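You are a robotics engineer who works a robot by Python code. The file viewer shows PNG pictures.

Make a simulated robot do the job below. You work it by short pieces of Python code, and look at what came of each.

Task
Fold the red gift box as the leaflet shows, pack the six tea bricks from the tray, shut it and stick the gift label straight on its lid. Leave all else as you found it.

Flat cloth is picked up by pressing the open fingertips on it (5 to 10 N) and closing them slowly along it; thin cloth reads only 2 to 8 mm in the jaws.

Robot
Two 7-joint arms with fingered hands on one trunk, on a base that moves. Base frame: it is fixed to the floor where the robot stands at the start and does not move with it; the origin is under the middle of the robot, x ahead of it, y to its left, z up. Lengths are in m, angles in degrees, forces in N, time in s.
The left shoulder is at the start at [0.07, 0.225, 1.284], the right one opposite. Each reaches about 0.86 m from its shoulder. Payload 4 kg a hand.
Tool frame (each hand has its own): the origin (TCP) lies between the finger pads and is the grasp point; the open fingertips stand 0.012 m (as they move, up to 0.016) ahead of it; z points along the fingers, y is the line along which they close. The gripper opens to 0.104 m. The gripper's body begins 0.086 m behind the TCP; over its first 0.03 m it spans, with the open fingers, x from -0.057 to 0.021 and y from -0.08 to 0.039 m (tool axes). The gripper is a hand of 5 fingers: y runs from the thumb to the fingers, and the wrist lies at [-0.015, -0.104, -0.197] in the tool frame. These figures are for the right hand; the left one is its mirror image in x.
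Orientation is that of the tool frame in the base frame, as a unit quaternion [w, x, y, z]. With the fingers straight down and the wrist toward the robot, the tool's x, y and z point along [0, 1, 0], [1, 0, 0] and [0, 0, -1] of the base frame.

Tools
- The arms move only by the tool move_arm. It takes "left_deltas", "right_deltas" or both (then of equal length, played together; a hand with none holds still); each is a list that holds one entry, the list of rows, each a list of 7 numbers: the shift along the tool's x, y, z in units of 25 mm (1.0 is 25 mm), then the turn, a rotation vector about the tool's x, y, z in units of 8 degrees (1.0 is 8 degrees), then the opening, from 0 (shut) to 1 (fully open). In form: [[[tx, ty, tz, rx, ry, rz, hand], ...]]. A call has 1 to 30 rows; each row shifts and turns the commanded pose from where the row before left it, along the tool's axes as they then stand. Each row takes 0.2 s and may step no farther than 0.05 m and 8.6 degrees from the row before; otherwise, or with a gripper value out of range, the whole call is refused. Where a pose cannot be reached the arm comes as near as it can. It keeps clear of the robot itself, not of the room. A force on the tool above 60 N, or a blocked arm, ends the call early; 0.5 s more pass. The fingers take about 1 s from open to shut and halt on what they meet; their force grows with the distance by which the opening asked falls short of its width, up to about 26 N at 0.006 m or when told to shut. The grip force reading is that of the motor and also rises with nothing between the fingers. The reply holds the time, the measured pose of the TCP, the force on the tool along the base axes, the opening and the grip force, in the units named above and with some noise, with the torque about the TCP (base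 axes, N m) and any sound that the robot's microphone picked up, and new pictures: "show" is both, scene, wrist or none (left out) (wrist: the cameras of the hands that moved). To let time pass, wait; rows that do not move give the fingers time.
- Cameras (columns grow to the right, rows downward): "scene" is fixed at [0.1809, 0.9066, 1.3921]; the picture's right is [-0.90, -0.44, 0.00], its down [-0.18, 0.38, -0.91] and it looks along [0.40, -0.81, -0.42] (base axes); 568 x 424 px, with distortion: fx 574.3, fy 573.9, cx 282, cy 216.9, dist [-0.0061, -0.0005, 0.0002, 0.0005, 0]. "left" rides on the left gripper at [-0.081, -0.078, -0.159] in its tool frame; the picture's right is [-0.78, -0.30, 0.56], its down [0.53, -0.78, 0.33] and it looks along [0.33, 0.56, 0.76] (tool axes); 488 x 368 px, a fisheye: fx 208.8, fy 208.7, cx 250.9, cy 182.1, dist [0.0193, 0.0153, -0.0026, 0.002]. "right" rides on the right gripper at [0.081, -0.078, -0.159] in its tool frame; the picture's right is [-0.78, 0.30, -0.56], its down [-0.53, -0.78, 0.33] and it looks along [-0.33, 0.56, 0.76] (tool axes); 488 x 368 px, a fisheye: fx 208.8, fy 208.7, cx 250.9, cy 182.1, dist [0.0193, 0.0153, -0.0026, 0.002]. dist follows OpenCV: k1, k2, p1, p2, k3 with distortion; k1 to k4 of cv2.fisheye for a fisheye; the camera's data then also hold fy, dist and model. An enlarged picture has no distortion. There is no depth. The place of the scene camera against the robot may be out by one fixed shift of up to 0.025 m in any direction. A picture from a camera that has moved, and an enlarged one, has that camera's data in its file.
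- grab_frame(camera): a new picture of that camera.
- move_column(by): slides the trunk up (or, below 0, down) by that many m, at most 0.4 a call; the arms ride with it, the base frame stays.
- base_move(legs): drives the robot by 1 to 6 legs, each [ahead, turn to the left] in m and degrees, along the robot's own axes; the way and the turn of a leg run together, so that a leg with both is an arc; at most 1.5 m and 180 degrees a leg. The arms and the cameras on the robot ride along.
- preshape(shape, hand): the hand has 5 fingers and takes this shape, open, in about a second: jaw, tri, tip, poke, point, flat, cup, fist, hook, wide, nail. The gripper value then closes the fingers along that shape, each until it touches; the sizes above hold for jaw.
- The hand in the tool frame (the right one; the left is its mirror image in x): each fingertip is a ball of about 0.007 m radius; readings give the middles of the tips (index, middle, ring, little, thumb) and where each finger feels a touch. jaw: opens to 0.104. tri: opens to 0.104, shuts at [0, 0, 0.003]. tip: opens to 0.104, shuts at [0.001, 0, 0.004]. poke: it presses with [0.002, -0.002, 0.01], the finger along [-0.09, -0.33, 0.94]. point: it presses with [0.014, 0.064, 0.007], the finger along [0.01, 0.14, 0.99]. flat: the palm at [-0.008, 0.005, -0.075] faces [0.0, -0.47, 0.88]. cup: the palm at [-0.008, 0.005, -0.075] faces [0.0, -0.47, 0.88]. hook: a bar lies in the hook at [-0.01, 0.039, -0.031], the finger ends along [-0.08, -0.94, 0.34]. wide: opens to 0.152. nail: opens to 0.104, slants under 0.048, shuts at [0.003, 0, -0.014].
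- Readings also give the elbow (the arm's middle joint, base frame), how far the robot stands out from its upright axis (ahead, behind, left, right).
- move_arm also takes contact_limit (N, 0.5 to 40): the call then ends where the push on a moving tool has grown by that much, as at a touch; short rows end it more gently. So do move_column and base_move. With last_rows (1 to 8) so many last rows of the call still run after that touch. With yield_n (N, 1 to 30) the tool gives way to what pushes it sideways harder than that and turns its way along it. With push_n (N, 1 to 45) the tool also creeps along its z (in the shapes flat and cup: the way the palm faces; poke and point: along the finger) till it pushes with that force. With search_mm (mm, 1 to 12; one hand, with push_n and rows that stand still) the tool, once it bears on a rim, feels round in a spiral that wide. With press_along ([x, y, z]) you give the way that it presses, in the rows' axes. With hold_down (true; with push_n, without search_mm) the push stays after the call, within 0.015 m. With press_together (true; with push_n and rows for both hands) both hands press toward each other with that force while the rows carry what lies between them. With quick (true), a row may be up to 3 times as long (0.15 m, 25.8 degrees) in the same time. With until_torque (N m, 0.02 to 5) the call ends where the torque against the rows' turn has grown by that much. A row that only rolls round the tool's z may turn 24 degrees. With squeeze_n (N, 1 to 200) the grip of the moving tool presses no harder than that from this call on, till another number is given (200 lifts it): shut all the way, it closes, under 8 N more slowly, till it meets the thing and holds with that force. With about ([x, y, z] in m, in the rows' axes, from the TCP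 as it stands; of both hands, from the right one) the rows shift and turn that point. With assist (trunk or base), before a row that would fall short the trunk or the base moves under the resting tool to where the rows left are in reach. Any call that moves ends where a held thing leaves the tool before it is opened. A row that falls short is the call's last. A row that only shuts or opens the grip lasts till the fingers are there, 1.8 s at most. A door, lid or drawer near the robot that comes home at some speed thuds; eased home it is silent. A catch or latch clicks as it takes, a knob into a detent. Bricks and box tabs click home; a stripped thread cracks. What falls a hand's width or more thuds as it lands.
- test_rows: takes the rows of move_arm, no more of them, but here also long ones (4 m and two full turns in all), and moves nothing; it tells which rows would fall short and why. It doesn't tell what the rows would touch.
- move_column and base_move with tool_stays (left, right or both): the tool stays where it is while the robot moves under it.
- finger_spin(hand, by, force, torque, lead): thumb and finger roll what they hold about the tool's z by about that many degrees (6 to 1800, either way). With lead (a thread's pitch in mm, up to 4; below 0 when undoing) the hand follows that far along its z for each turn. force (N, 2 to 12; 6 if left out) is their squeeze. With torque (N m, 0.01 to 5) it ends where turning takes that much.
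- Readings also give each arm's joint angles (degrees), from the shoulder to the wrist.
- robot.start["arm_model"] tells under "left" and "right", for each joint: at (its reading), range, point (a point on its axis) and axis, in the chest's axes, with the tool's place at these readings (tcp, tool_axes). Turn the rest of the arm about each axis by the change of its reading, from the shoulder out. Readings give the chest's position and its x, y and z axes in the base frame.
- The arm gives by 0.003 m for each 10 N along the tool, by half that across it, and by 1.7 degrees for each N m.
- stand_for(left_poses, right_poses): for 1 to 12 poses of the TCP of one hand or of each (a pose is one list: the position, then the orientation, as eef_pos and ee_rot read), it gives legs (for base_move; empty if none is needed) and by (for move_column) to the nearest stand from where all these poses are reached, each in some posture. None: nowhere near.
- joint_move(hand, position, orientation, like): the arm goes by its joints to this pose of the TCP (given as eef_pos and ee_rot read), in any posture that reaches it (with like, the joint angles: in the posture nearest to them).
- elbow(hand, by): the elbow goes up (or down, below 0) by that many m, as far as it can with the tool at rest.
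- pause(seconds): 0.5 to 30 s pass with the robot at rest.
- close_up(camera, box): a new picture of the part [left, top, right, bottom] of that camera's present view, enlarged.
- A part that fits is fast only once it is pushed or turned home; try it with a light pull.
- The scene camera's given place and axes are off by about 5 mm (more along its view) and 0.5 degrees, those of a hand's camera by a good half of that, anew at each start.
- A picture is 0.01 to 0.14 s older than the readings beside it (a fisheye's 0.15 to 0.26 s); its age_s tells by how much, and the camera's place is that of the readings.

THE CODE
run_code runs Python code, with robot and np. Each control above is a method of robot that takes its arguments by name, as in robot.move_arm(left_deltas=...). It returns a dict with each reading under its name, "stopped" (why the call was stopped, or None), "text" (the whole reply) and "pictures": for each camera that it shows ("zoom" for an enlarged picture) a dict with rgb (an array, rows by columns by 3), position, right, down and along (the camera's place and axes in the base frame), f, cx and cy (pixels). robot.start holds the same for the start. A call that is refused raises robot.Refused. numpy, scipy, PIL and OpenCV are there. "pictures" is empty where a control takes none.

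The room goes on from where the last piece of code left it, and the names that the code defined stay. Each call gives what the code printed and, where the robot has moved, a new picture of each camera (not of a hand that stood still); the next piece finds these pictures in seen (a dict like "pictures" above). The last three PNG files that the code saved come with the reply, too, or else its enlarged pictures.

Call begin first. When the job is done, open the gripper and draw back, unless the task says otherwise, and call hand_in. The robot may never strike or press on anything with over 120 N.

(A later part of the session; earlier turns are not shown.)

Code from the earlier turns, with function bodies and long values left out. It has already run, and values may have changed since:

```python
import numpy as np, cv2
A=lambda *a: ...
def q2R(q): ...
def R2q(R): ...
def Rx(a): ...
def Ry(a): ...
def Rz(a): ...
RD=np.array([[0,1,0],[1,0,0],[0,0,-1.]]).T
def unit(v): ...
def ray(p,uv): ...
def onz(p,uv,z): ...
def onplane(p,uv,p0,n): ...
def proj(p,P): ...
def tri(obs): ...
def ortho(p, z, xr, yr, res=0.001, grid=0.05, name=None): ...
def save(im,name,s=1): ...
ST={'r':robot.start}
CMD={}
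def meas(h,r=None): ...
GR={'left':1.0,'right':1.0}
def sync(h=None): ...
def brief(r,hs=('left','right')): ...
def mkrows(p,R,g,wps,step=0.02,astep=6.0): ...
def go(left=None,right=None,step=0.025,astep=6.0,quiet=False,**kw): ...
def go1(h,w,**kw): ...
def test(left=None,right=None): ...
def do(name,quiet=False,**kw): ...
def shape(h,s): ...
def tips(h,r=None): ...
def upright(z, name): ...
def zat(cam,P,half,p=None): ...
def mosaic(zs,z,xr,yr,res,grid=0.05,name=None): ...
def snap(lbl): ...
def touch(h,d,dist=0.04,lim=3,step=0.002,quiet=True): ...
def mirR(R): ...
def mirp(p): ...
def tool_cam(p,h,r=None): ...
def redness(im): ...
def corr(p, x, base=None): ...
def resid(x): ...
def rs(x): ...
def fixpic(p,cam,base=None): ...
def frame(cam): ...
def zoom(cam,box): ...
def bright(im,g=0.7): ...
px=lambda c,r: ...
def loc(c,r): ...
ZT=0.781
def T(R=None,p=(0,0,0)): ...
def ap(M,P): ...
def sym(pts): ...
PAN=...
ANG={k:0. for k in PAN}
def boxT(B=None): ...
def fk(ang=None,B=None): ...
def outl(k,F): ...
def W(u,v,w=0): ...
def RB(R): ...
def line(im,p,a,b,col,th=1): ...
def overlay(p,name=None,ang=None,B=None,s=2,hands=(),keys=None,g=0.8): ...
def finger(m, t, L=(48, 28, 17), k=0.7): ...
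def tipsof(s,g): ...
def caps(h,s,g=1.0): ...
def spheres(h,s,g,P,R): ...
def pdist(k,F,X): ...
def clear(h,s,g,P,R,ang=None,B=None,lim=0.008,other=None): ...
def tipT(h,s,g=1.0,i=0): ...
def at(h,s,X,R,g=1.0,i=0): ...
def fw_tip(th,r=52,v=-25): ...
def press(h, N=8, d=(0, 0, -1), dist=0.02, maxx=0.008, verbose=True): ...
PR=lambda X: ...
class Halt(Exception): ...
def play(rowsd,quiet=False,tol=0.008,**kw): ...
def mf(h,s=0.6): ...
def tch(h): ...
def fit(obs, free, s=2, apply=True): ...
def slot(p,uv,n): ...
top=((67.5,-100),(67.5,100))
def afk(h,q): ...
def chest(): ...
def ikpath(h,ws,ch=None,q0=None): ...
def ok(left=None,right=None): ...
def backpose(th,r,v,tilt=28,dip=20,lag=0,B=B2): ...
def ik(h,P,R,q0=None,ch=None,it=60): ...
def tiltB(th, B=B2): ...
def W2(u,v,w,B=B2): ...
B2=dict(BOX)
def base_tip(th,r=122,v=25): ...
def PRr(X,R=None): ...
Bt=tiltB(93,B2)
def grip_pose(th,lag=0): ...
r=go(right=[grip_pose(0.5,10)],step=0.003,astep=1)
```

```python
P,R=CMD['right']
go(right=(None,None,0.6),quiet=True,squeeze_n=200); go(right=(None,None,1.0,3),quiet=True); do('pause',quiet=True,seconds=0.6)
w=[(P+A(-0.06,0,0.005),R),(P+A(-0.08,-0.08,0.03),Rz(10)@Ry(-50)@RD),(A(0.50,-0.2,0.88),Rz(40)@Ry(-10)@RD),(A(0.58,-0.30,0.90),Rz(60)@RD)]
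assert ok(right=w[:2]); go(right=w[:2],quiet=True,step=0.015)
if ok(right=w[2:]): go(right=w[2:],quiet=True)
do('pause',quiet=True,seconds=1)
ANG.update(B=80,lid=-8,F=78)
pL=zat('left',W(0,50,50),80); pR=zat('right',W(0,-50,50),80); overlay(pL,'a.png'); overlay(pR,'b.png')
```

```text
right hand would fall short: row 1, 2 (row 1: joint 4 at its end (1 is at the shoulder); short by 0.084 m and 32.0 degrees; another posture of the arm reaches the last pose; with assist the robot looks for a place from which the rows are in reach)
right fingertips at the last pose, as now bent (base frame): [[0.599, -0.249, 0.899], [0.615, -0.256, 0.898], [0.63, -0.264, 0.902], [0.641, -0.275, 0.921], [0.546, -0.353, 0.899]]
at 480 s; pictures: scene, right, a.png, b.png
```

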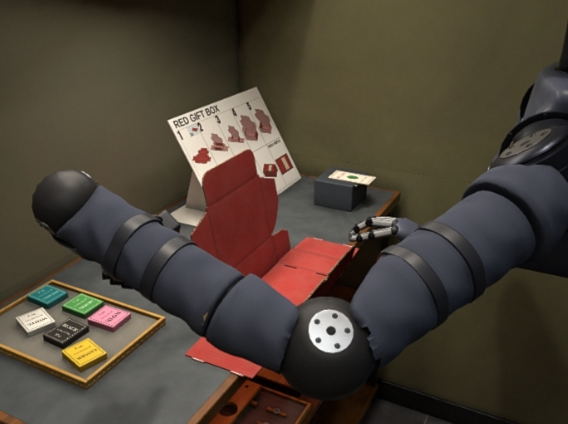

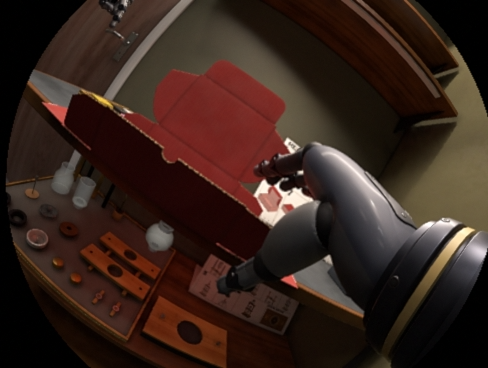

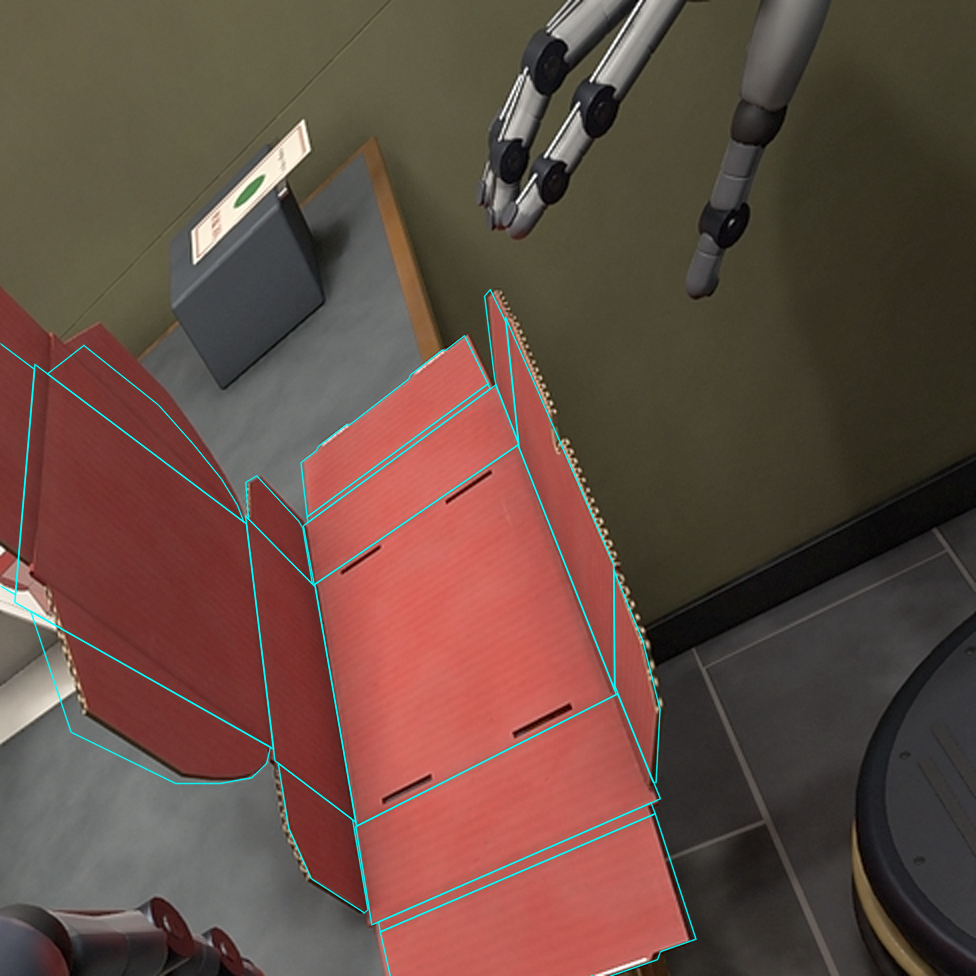

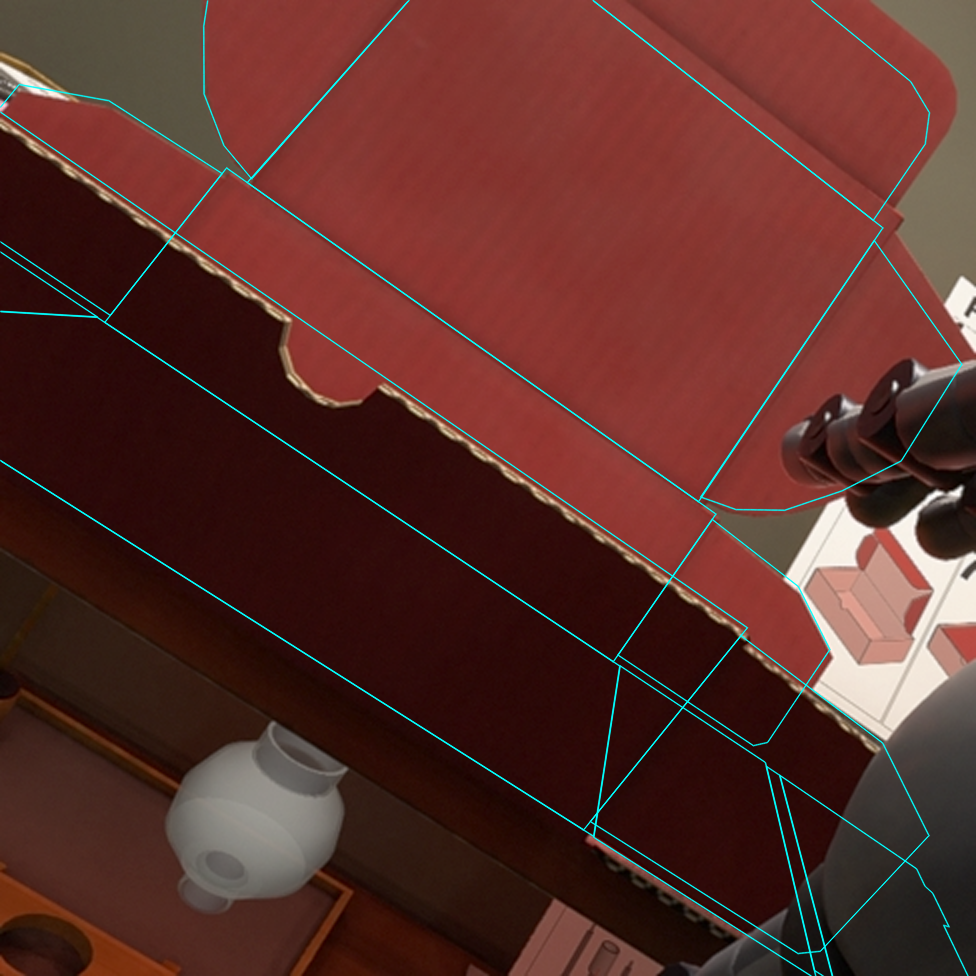

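```python
a=zat('left',W(0,50,50),80); do('pause',quiet=True,seconds=30); b=zat('left',W(0,50,50),80)
# same hand pose: compare
print(a['position'],b['position'],a['cx'],b['cx'])
z1=zoom('scene',[170,130,330,290])
g=lambda p: p['rgb'].mean(2)
im=np.stack([g(a),g(b),g(b)],-1); save(bright(im),'a.png',2)
fit([slot(pL,(361,559),'RB'),slot(pL,(468,487),'RF'),slot(pL,(407,789),'LB'),slot(pL,(542,720),'LF'),(pL,(590,490),'F')+top,(pL,(527,345),'F')+top,(pL,(620,565),'F')+top,(pL,(270,748),'B',(67.5,97)),(pL,(34,573),'lid',(139,97)),(pL,(52,335),'lid',(139,-97)),(pL,(248,484),'eBR',(42.5,63))],['x','y','yaw','F','B','lid'])
overlay(b,'b.png')
```

```text
[0.5593 0.4524 1.118 ] [0.5593 0.4524 1.118 ] 131.5 131.5
fit {'F': 75.5, 'B': 79.4, 'lid': -0.3} [0.6163 0.0264] {'yaw': -0.843} res [-0.5 -0.1  0.2 -0.5  0.   0.1  0.3  0.3 -0.4  0.1  0.3  0.7  0.9 -0.7 -0.1 -0.2 -0.8 -0.8 -1.2]
at 512 s; pictures: scene, a.png, b.png
```

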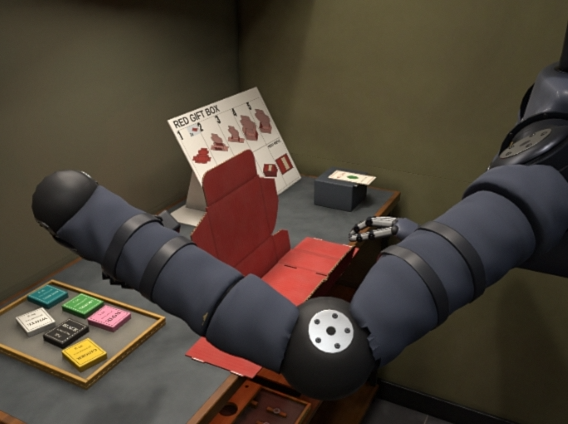

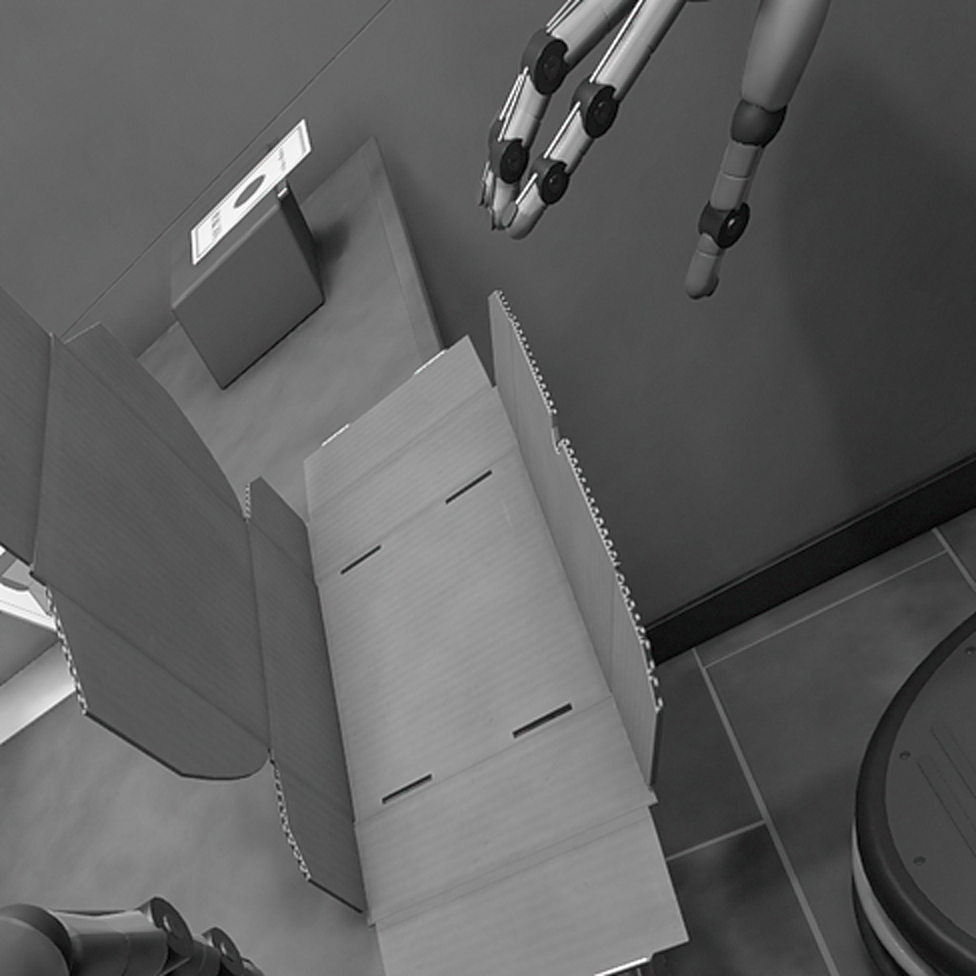

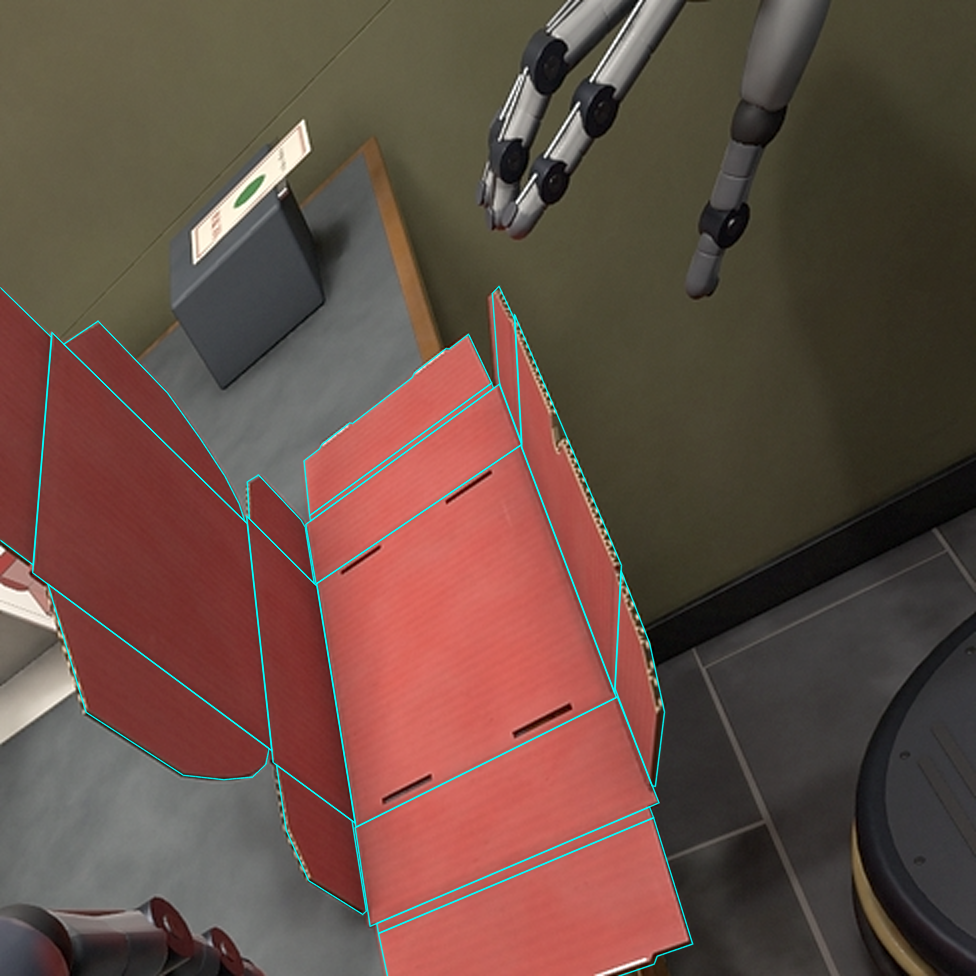

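```python
shape('left','poke')
RLh=RB(Rz(-70)@RD); PLh=at('left','poke',W(4,50,8),RLh)
print(clear('left','poke',1,PLh,RLh,{'F':128},lim=0.02))
w=[(PLh+A(-0.01,0.12,0.13),RLh),(PLh+A(0,0,0.10),RLh),(PLh+A(0,0,0.008),RLh)]
for a in w: print(clear('left','poke',1,*a,lim=0.02))
assert ok(left=w); go(left=w,quiet=True,step=0.02); press('left',8)
shape('right','flat')
RRf=RB(Rz(15)@Ry(-25)@RD)
w=[PRr(W(-125,-30,50))]+[PRr(fw_tip(t)) for t in (75,100,128)]; assert ok(right=w)
go(right=w[0],quiet=True)
for t in (75,90,105,118,128):
    go(right=PRr(fw_tip(t)),step=0.005,quiet=True); print(t,mf('right'),ST['r']['left_mean force'])
pL0=frame('left'); overlay(pL0,'a.png',{'F':127})
go(right=[PRr(fw_tip(110)),PRr(fw_tip(95)),PRr(W(-115,-25,55))],step=0.005,quiet=True); do('pause',quiet=True,seconds=1)
pL=frame('left'); overlay(pL,'b.png',{'F':90})
```

```text
{'base': ('i2', 0), 'F': ('t0', 4), 'eFL': ('t0', 13), 'table': ('i2', 2)}
{}
{}
{'base': ('i2', 8), 'table': ('i2', 10)}
pressed 7.4 extra 0.0039
t=525.6 stop=None
 L p=[0.6227 0.0767 0.7934] z=[ 0.01 -0.   -1.  ] y=[ 0.33 -0.95  0.  ] F=[-0.6, 1.7, 6.7] op=0.0001 gf=0.1
   | left_mean force: [-0.49, 1.18, 6.62]
   | left_touch: [[-0.0053, 0.0039, 0.0112], -, -, -, -]
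   | right_mean force: [0.04, -0.4, 0.06]
75 [-0.03 -0.23 -0.13] [0.25, -0.48, 1.64]
90 [-0.67 -0.16 -0.08] [0.09, 0.7, 1.69]
105 [-0.65  0.36  0.3 ] [0.06, 0.18, 3.13]
118 [-0.77 -0.3   0.27] [0.61, 1.43, 4.6]
128 [0.25 0.25 6.88] [-1.39, 2.57, 7.13]
at 544 s; pictures: scene, right, left, a.png, b.png
```

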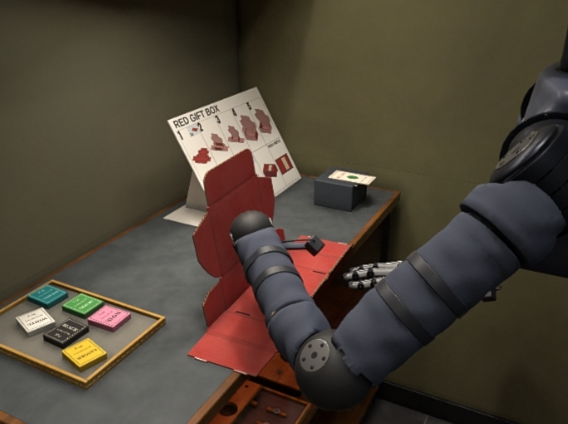

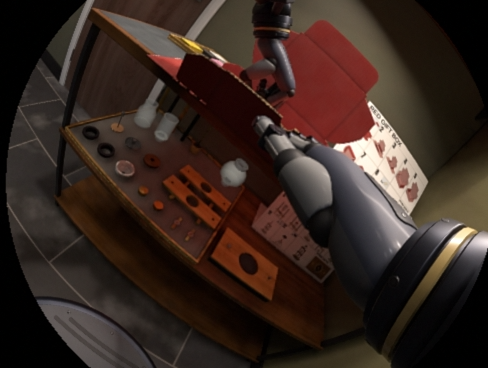

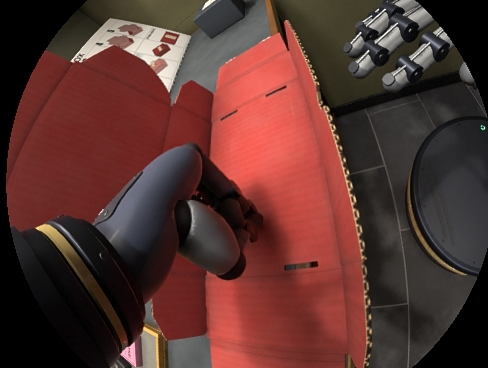

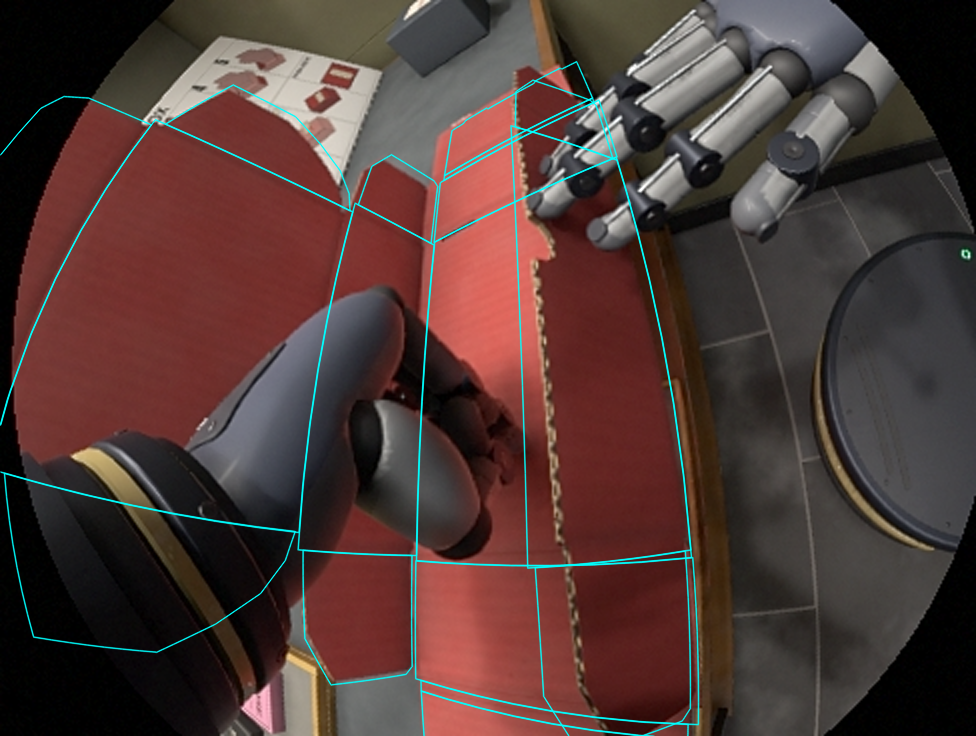

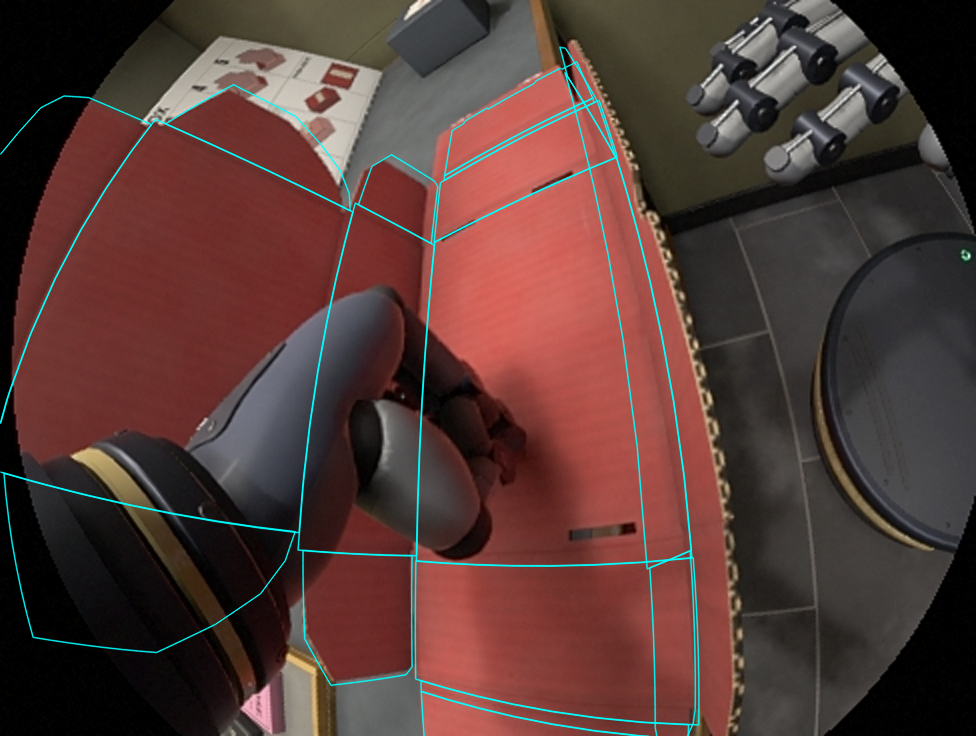

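```python
print(mf('left',1),meas('left')[0],CMD['left'][0],ST['r']['chest position'],tch('left'))
fit([slot(pL,(455,232),'RB'),slot(pL,(552,182),'RF'),slot(pL,(602,531),'LF'),(pL,(736,600),'F')+top,(pL,(700,400),'F')+top,(pL,(612,130),'F')+top],['x','y','yaw','F'])
fit([(pL0,(570,590),'F')+top,(pL0,(548,400),'F')+top,(pL0,(520,130),'F')+top],['F'],apply=False)
save(bright(zat('left',W(-71,0,30),50)['rgb']),'a.png',2)
```

```text
[-1.87  2.95  7.88] [0.6217 0.0766 0.7935] [0.6225 0.0768 0.7894] [0.1169, 0.0002, 1.1655] [[-0.0048, 0.0058, 0.0113], None, None, None, None]
fit {'F': 72.2} [0.6227 0.0208] {'yaw': 1.801} res [ 1.3 -0.  -1.   0.8  0.2 -0.3 -0.4  0.2  0.2]
fit {'F': 107.8} [0.6227 0.0208] {'yaw': 1.801} res [-0.1  1.4 -1. ]
at 545 s; pictures: scene, a.png
```

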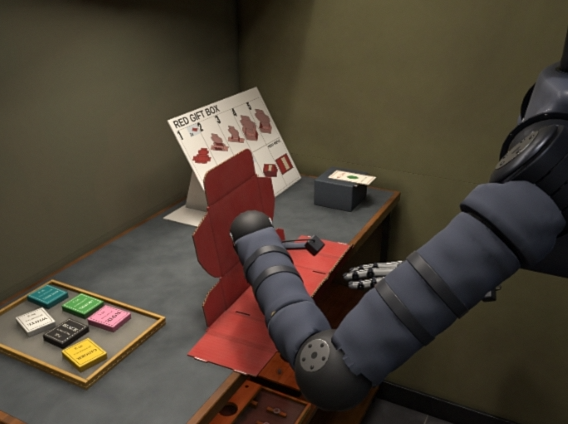

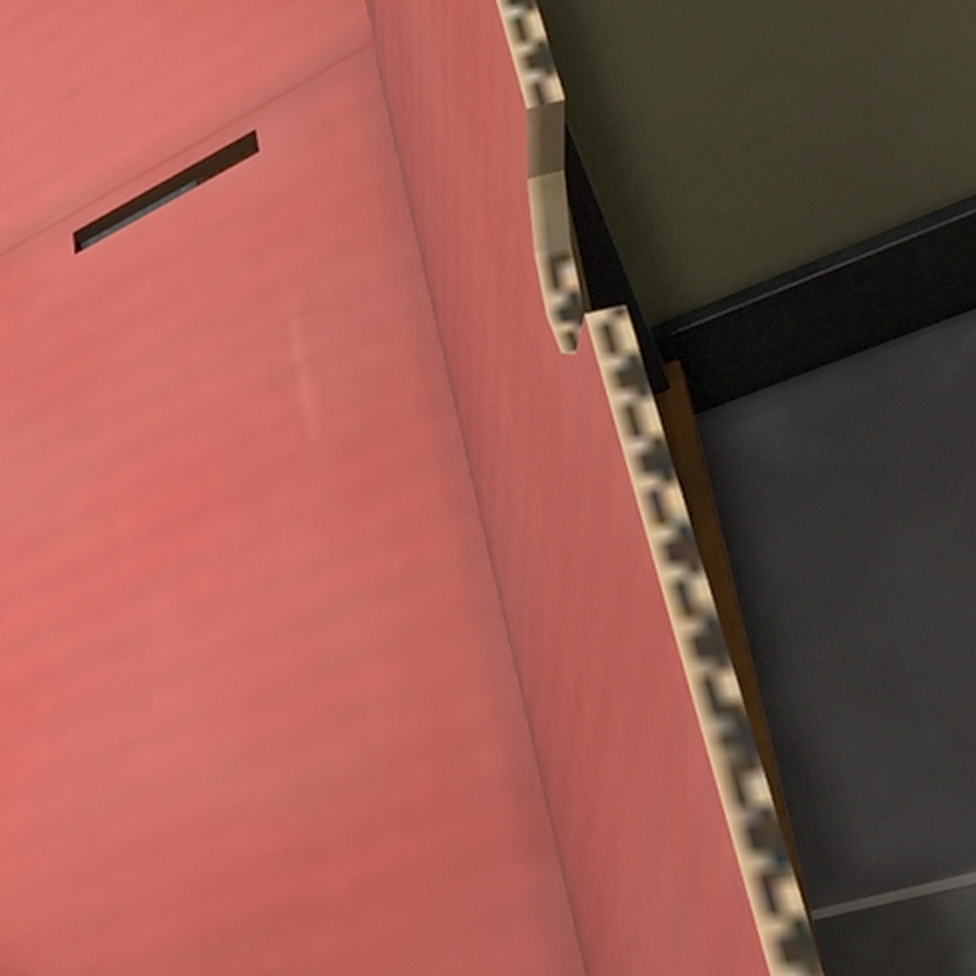

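```python
def hold(h,N=8,d=(0,0,-1)):
    R=CMD[h][1]; da=[float(v) for v in R.T@unit(d)]
    r=robot.move_arm(**{h+'_deltas':[[[0,0,0,0,0,0,GR[h]]]*6]},push_n=N,press_along=da,hold_down=True); ST['r']=r; sync(h); brief(r,(h,)); return r
def unhold(h,up=0.015):
    do('pause',quiet=True,seconds=0.5); p,R=meas(h); r=robot.move_arm(**{h+'_deltas':[mkrows(p,R,GR[h],[(p+A(0,0,up),R)],0.005)[0]]}); ST['r']=r; sync(h)
go(left=(CMD['left'][0]+A(0,0,0.012),None),quiet=True,step=0.004); do('pause',quiet=True,seconds=0.5)
pL=frame('left'); z1=zat('left',W(0,-101,0),50,pL); z2=zat('left',W(-30,101,0),60,pL)
overlay(z1,'a.png'); overlay(z2,'b.png')
```

```text
at 547 s; pictures: scene, left, a.png, b.png
```

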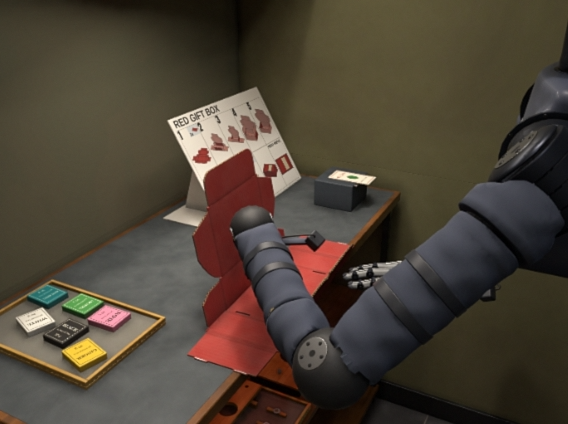

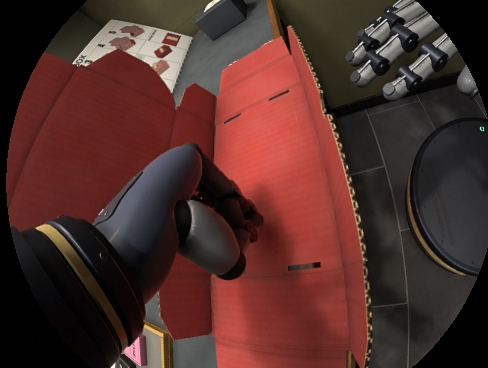

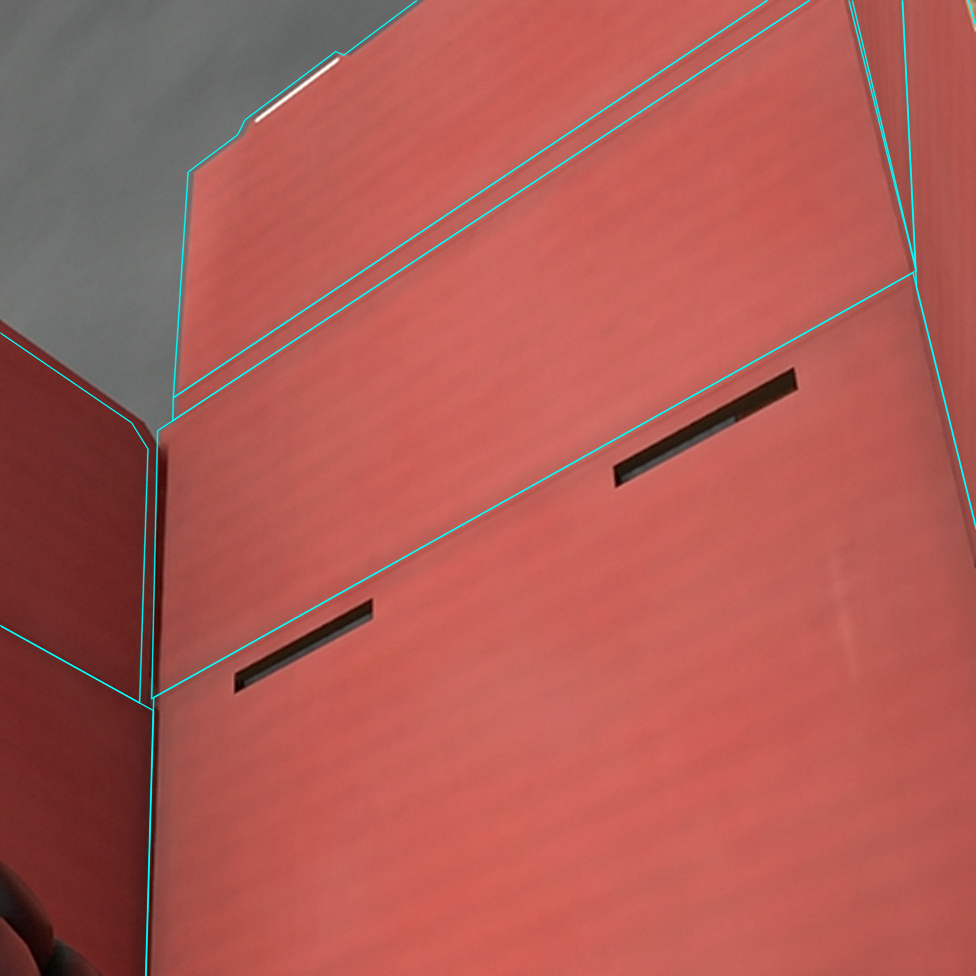

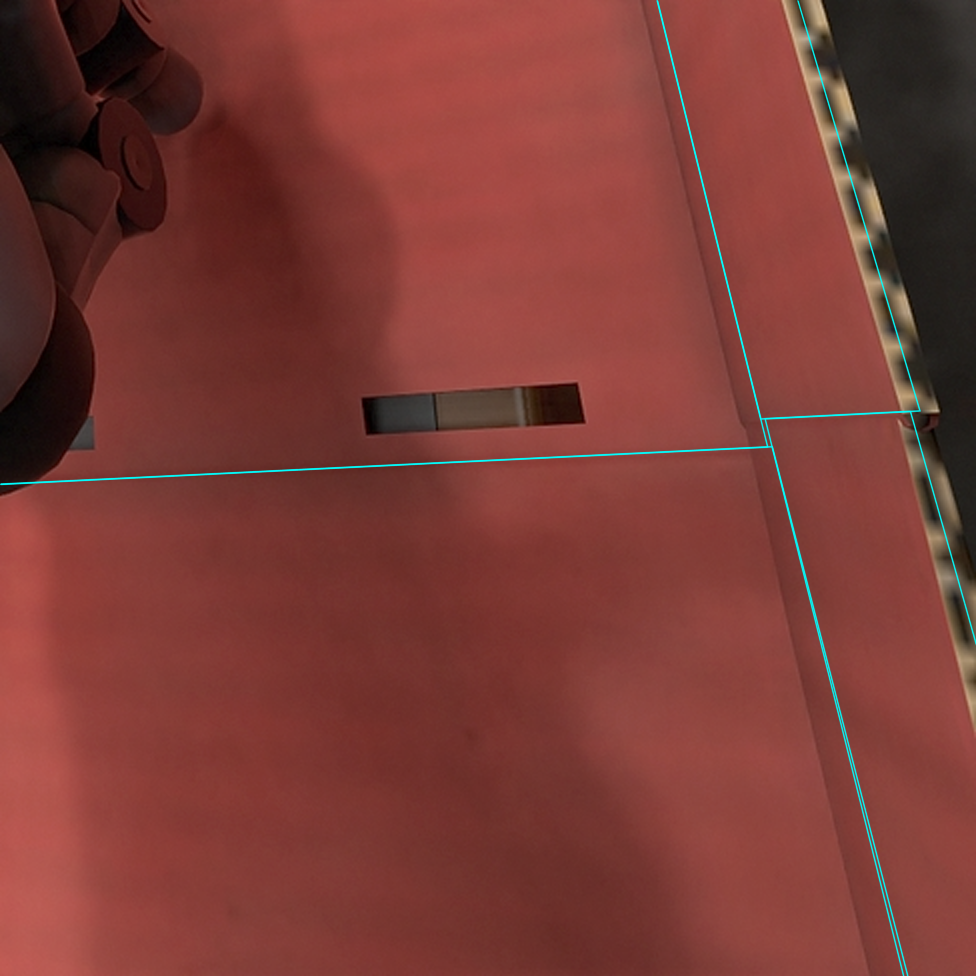

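```python
fit([slot(z1,(304,646),'RB'),slot(z1,(705,428),'RF'),slot(z2,(473,409),'LF'),(z2,(850,180),'F')+top],['x','y','yaw','F'])
PLh=at('left','poke',W(10,35,8),RLh); print(clear('left','poke',1,PLh,RLh,{'F':130},lim=0.02))
go(left=(PLh+A(0,0,0.006),RLh),quiet=True,step=0.008); press('left',4,verbose=False); hold('left',9)
for t in (75,90,100,110,120,129):
    go(right=PRr(fw_tip(t,r=50,v=-20)),step=0.005,quiet=True); print(t,mf('right'),ST['r']['left_mean force'],meas('left')[0],ST['r']['chest position'],[k for k,a in zip('imrlt',tch('right') or []) if a])
pL0=frame('left'); overlay(pL0,'a.png',{'F':127})
go(right=[PRr(fw_tip(110)),PRr(fw_tip(95)),PRr(W(-115,-25,55))],step=0.005,quiet=True); do('pause',quiet=True,seconds=1)
pL=frame('left'); overlay(pL,'b.png',{'F':90})
```

```text
fit {'F': 72.1} [0.6224 0.0219] {'yaw': 1.437} res [-0.4 -0.3 -0.  -0.4  0.2  0.5 -0. ]
{'base': ('i2', 0), 'F': ('t0', 9), 'B': ('l0', 19), 'lid': ('palm', 16), 'table': ('i2', 2)}
t=553.8 stop=None
 L p=[0.6338 0.0555 0.7931] z=[ 0.01 -0.   -1.  ] y=[ 0.33 -0.95  0.  ] F=[0.7, 0.9, 7.2] op=0.0001 gf=0.1
   | left_mean force: [0.19, -0.14, 7.58]
   | left_still pressing with: 9
   | left_touch: [[-0.0052, 0.0032, 0.0115], -, -, -, -]
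   | right_mean force: [0.1, -0.02, -0.03]
   | left joints allow a turn about the tool's z of: [150.0, -130.0]
75 [-0.39 -0.14  0.05] [-0.87, 0.81, 9.4] [0.6333 0.055  0.7918] [0.1167, -0.0007, 1.165] []
90 [-0.56 -0.16 -0.18] [-0.69, 0.67, 9.48] [0.633  0.0555 0.7923] [0.1163, -0.0003, 1.1651] ['m']
100 [-1.54  0.47  0.01] [-0.74, 0.79, 9.7] [0.6332 0.0575 0.7939] [0.1162, -0.0003, 1.1651] ['m']
110 [-1.72  0.69 -0.29] [0.58, -1.37, 8.41] [0.6335 0.0559 0.794 ] [0.1166, -0.0007, 1.1651] ['m']
120 [-2.01  0.83 -0.34] [1.26, -2.46, 7.57] [0.6328 0.0554 0.7903] [0.1163, -0.0007, 1.1651] ['m']
129 [-2.43 -0.3   0.28] [0.13, -0.37, 8.63] [0.6327 0.0559 0.7901] [0.1163, -0.0005, 1.1651] ['m']
at 569 s; pictures: scene, right, left, a.png, b.png
```

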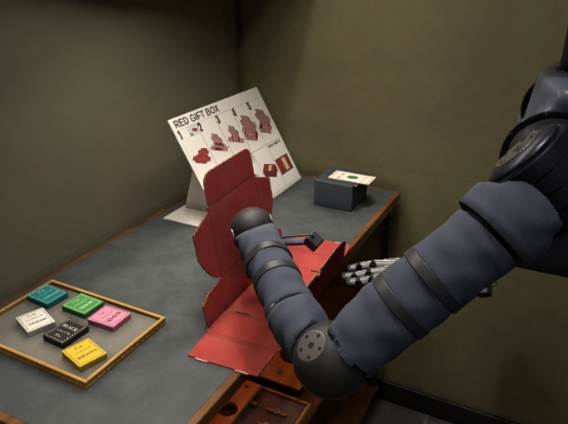

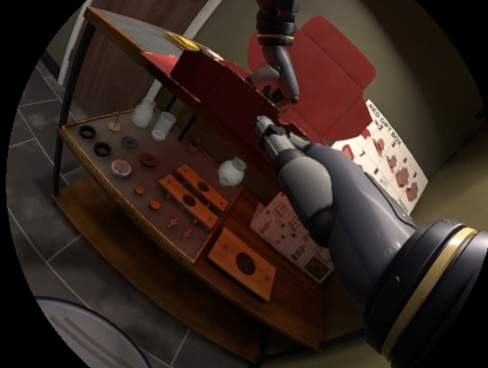

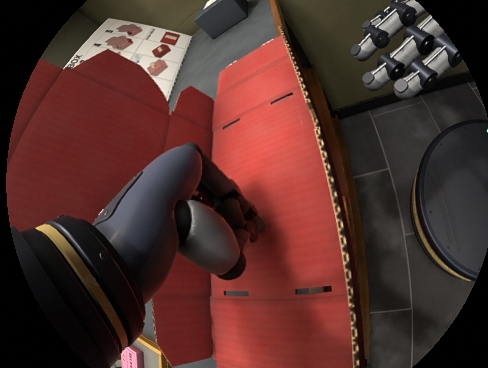

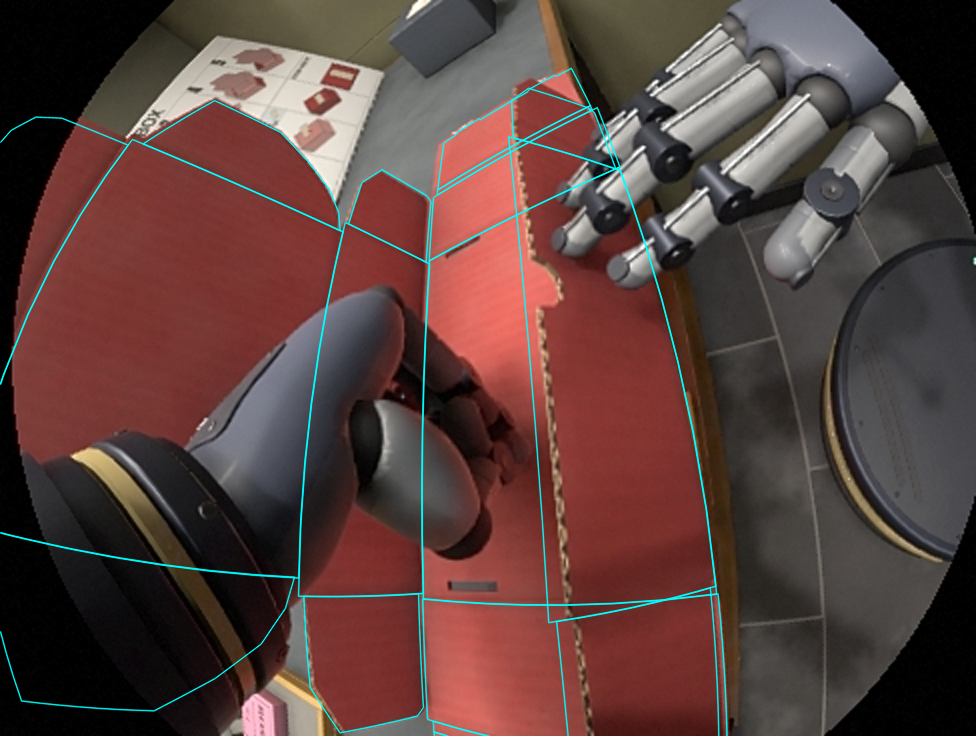

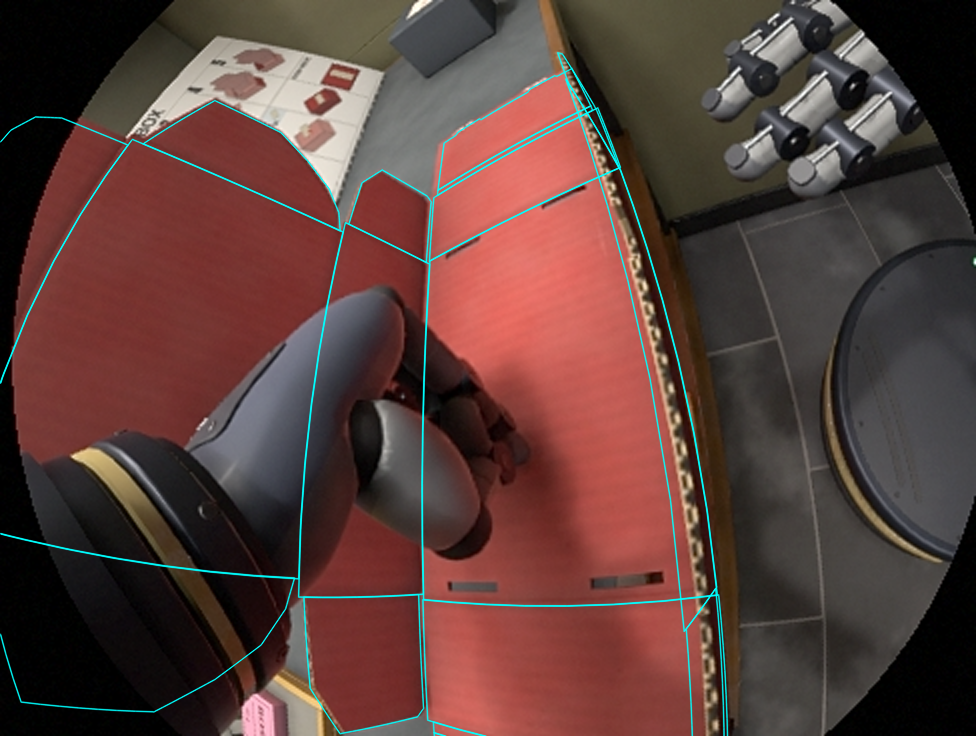

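```python
go(right=[PRr(fw_tip(t,r=50,v=-20)) for t in (85,100,112,124,134)],step=0.005,quiet=True); print(mf('right'))
pL0=frame('left'); overlay(pL0,'a.png',{'F':127})
go(right=[PRr(fw_tip(115)),PRr(fw_tip(95)),PRr(W(-115,-25,55))],step=0.005,quiet=True); do('pause',quiet=True,seconds=1)
pL=frame('left'); overlay(pL,'b.png',{'F':90})
```

```text
[-2.78 -0.37  1.27]
at 578 s; pictures: scene, a.png, b.png
```

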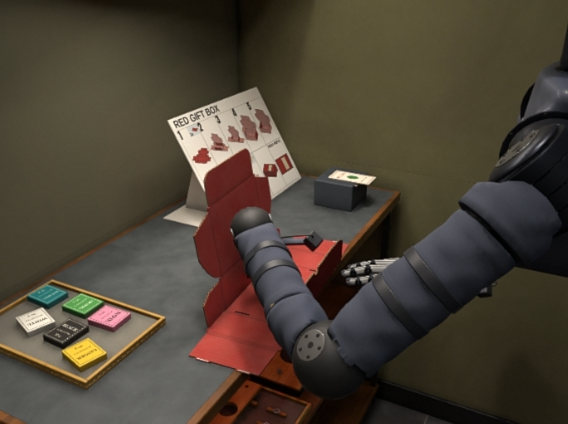

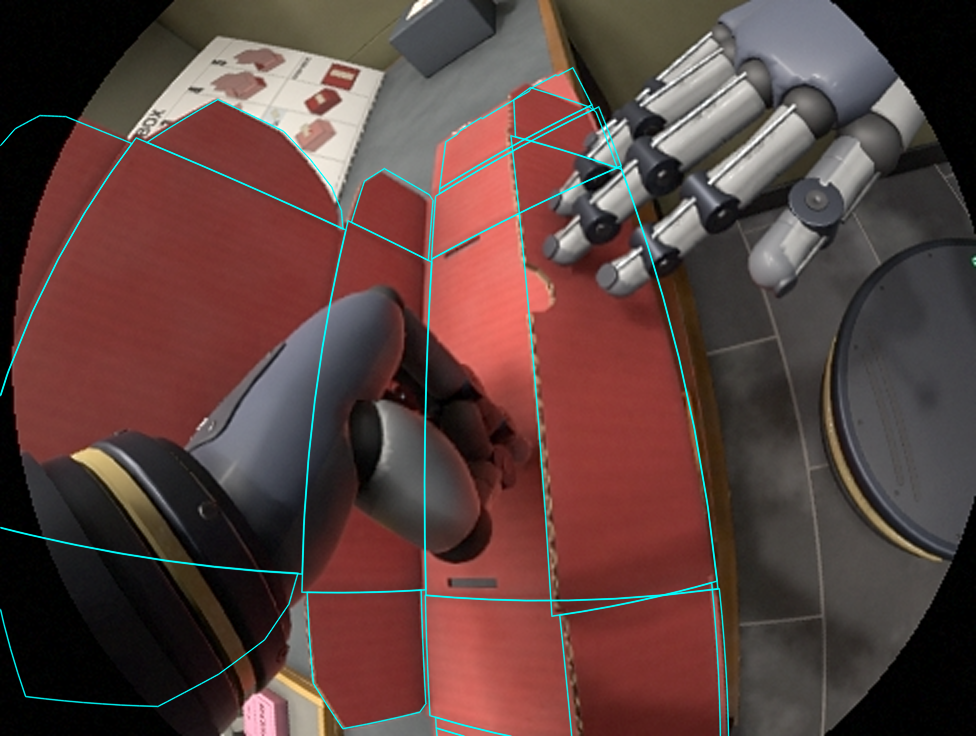

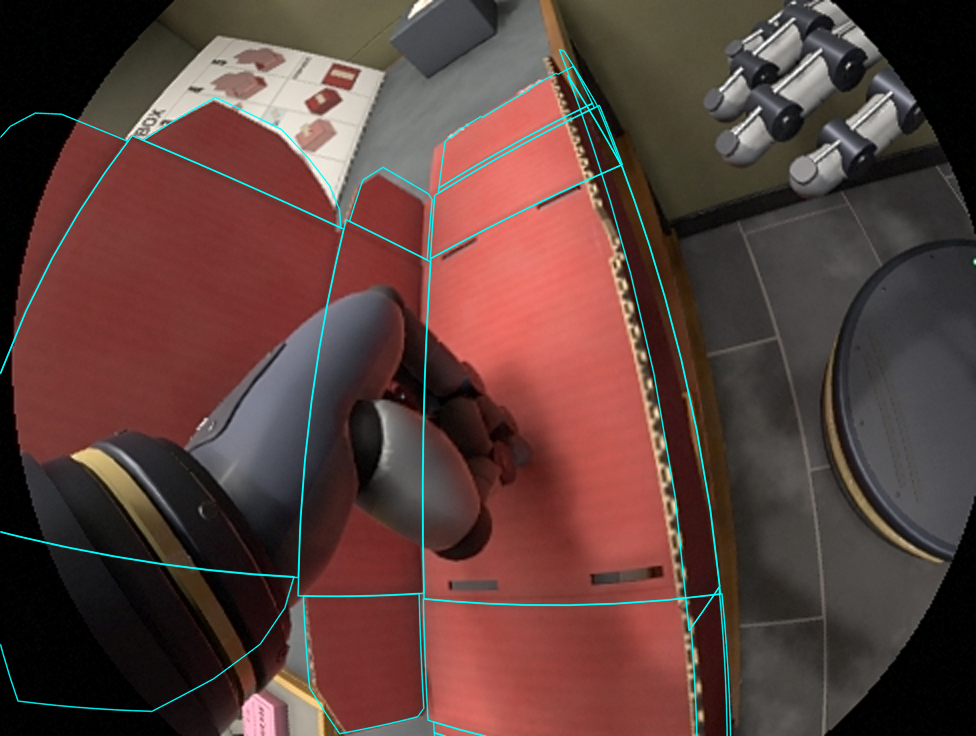

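```python
fit([slot(pL,(458,248),'RB'),slot(pL,(559,198),'RF'),slot(pL,(473,585),'LB'),slot(pL,(627,575),'LF'),(pL,(686,620),'F')+top,(pL,(655,410),'F')+top,(pL,(585,165),'F')+top],['x','y','yaw','F'])
OBST=[((0.765,0.205,0.70),(1.10,0.44,0.803),'tray'),((0.855,-0.60,0.70),(1.1,-0.15,1.05),'leaflet'),((0.59,-0.54,0.70),(0.75,-0.40,0.872),'disp')]
def obst(Xs,r):
    out=1
    for lo,hi,n in OBST:
        d=np.linalg.norm(np.maximum(0,np.maximum(A(lo)-Xs,Xs-A(hi))),axis=1)-r; out=min(out,d.min())
    return out
def search(h,shapes,targets,yaws,pits,rolls,skip=0.02,top_n=15,i=0):
    # targets: list of (tip position, angles); score = least clearance of everything but the fingertip
    Fs=[fk(a) for X,a in targets]; res=[]
    for s,g in shapes:
      for yaw in yaws:
        for pit in pits:
          for roll in rolls:
            R=RB(Rz(yaw)@Ry(pit)@Rx(roll)@RD); m=(1,'')
            for (X,a),F in zip(targets,Fs):
                P=at(h,s,X,R,g,i); Xs,r,N=spheres(h,s,g,P,R); far=np.linalg.norm(Xs-X,axis=1)>skip; Xs,r,N=Xs[far],r[far],N[far]
                m=min(m,((Xs[:,2]-r-ZT).min(),'table'),(obst(Xs,r),'obst'))
                if m[0]<0: break
                for k in PAN:
                    d=pdist(k,F,Xs)-r; j=d.argmin(); m=min(m,(d[j],k+'-'+N[j]))
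            res.append((round(m[0]*1000),m[1],s,yaw,pit,roll,(P+R@A(0.015 if h=='left' else -0.015,-0.104,-0.197)).round(2).tolist()))
    res.sort(key=lambda a:-a[0])
    for a in res[:top_n]: print(a)
    return res
for u in (-15,-30):
    print('hold',u); search('left',[('point',1),('poke',1)],[(W(u,80,8),{'B':b}) for b in (110,128)],(-60,-75,-90),(0,-15,-30),(-10,0,10,20),top_n=6)
def bw_tip(b,r=57,v=-92): return ap(fk({'B':b})['B'],A(r,v,-8)/1000)
print('push'); search('right',[('point',1),('poke',1)],[(bw_tip(b),{'B':b}) for b in (78,100,130)],(90,100,110,120),(0,-15,-30,-45),(-10,0,10,20),top_n=14);
```

```text
fit {'F': 89.6} [0.6265 0.0196] {'yaw': 3.364} res [ 0.3 -0.  -0.4 -1.5 -0.4  0.4  0.2  0.4  0.4 -0.3 -0. ]
hold -15
(0, 'eFL-t0', 'point', -60, -15, -10, [0.54, 0.31, 0.93])
(0, 'SL-m1', 'point', -75, -30, 0, [0.56, 0.34, 0.88])
(0, 'SL-t0', 'point', -75, -30, 10, [0.52, 0.33, 0.88])
(0, 'sL-t0', 'point', -90, -30, 10, [0.59, 0.34, 0.88])
(-1, 'table', 'point', -60, -30, -10, [0.53, 0.33, 0.87])
(-1, 'table', 'point', -60, -30, 20, [0.44, 0.28, 0.88])
hold -30
(0, 'sL-t0', 'point', -90, -30, 10, [0.57, 0.34, 0.88])
(0, 'eFL-t0', 'poke', -90, 0, 20, [0.53, 0.2, 0.98])
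(-1, 'table', 'point', -60, -30, -10, [0.51, 0.33, 0.87])
(-1, 'table', 'point', -60, -30, 20, [0.42, 0.28, 0.88])
(-1, 'fL-palm', 'point', -75, -15, -10, [0.59, 0.32, 0.93])
(-1, 'table', 'point', -75, -30, -10, [0.58, 0.34, 0.87])
push
(0, 'obst', 'poke', 100, -15, 10, [0.81, -0.2, 1.0])
(-1, 'obst', 'point', 120, 0, -10, [0.81, -0.21, 1.04])
(-2, 'fR-palm', 'point', 90, -15, 10, [0.78, -0.27, 0.98])
(-2, 'eBR-t1', 'point', 90, -45, 10, [0.78, -0.32, 0.86])
(-3, 'obst', 'point', 100, -45, 0, [0.81, -0.31, 0.86])
(-3, 'obst', 'poke', 110, 0, 10, [0.81, -0.14, 1.03])
(-4, 'eBR-t1', 'point', 90, -30, 10, [0.78, -0.3, 0.92])
(-4, 'fR-i0', 'point', 100, -30, 0, [0.78, -0.3, 0.93])
(-5, 'obst', 'poke', 120, 0, 20, [0.85, -0.11, 1.02])
(-5, 'obst', 'poke', 120, -30, -10, [0.81, -0.24, 0.96])
(-6, 'obst', 'point', 110, -30, -10, [0.81, -0.29, 0.93])
(-6, 'obst', 'poke', 90, 0, 20, [0.81, -0.17, 1.02])
(-6, 'obst', 'poke', 110, -30, 0, [0.81, -0.23, 0.96])
(-7, 'fR-t2', 'point', 90, 0, 10, [0.77, -0.23, 1.03])
at 578 s; pictures: none, as the robot has not moved
```

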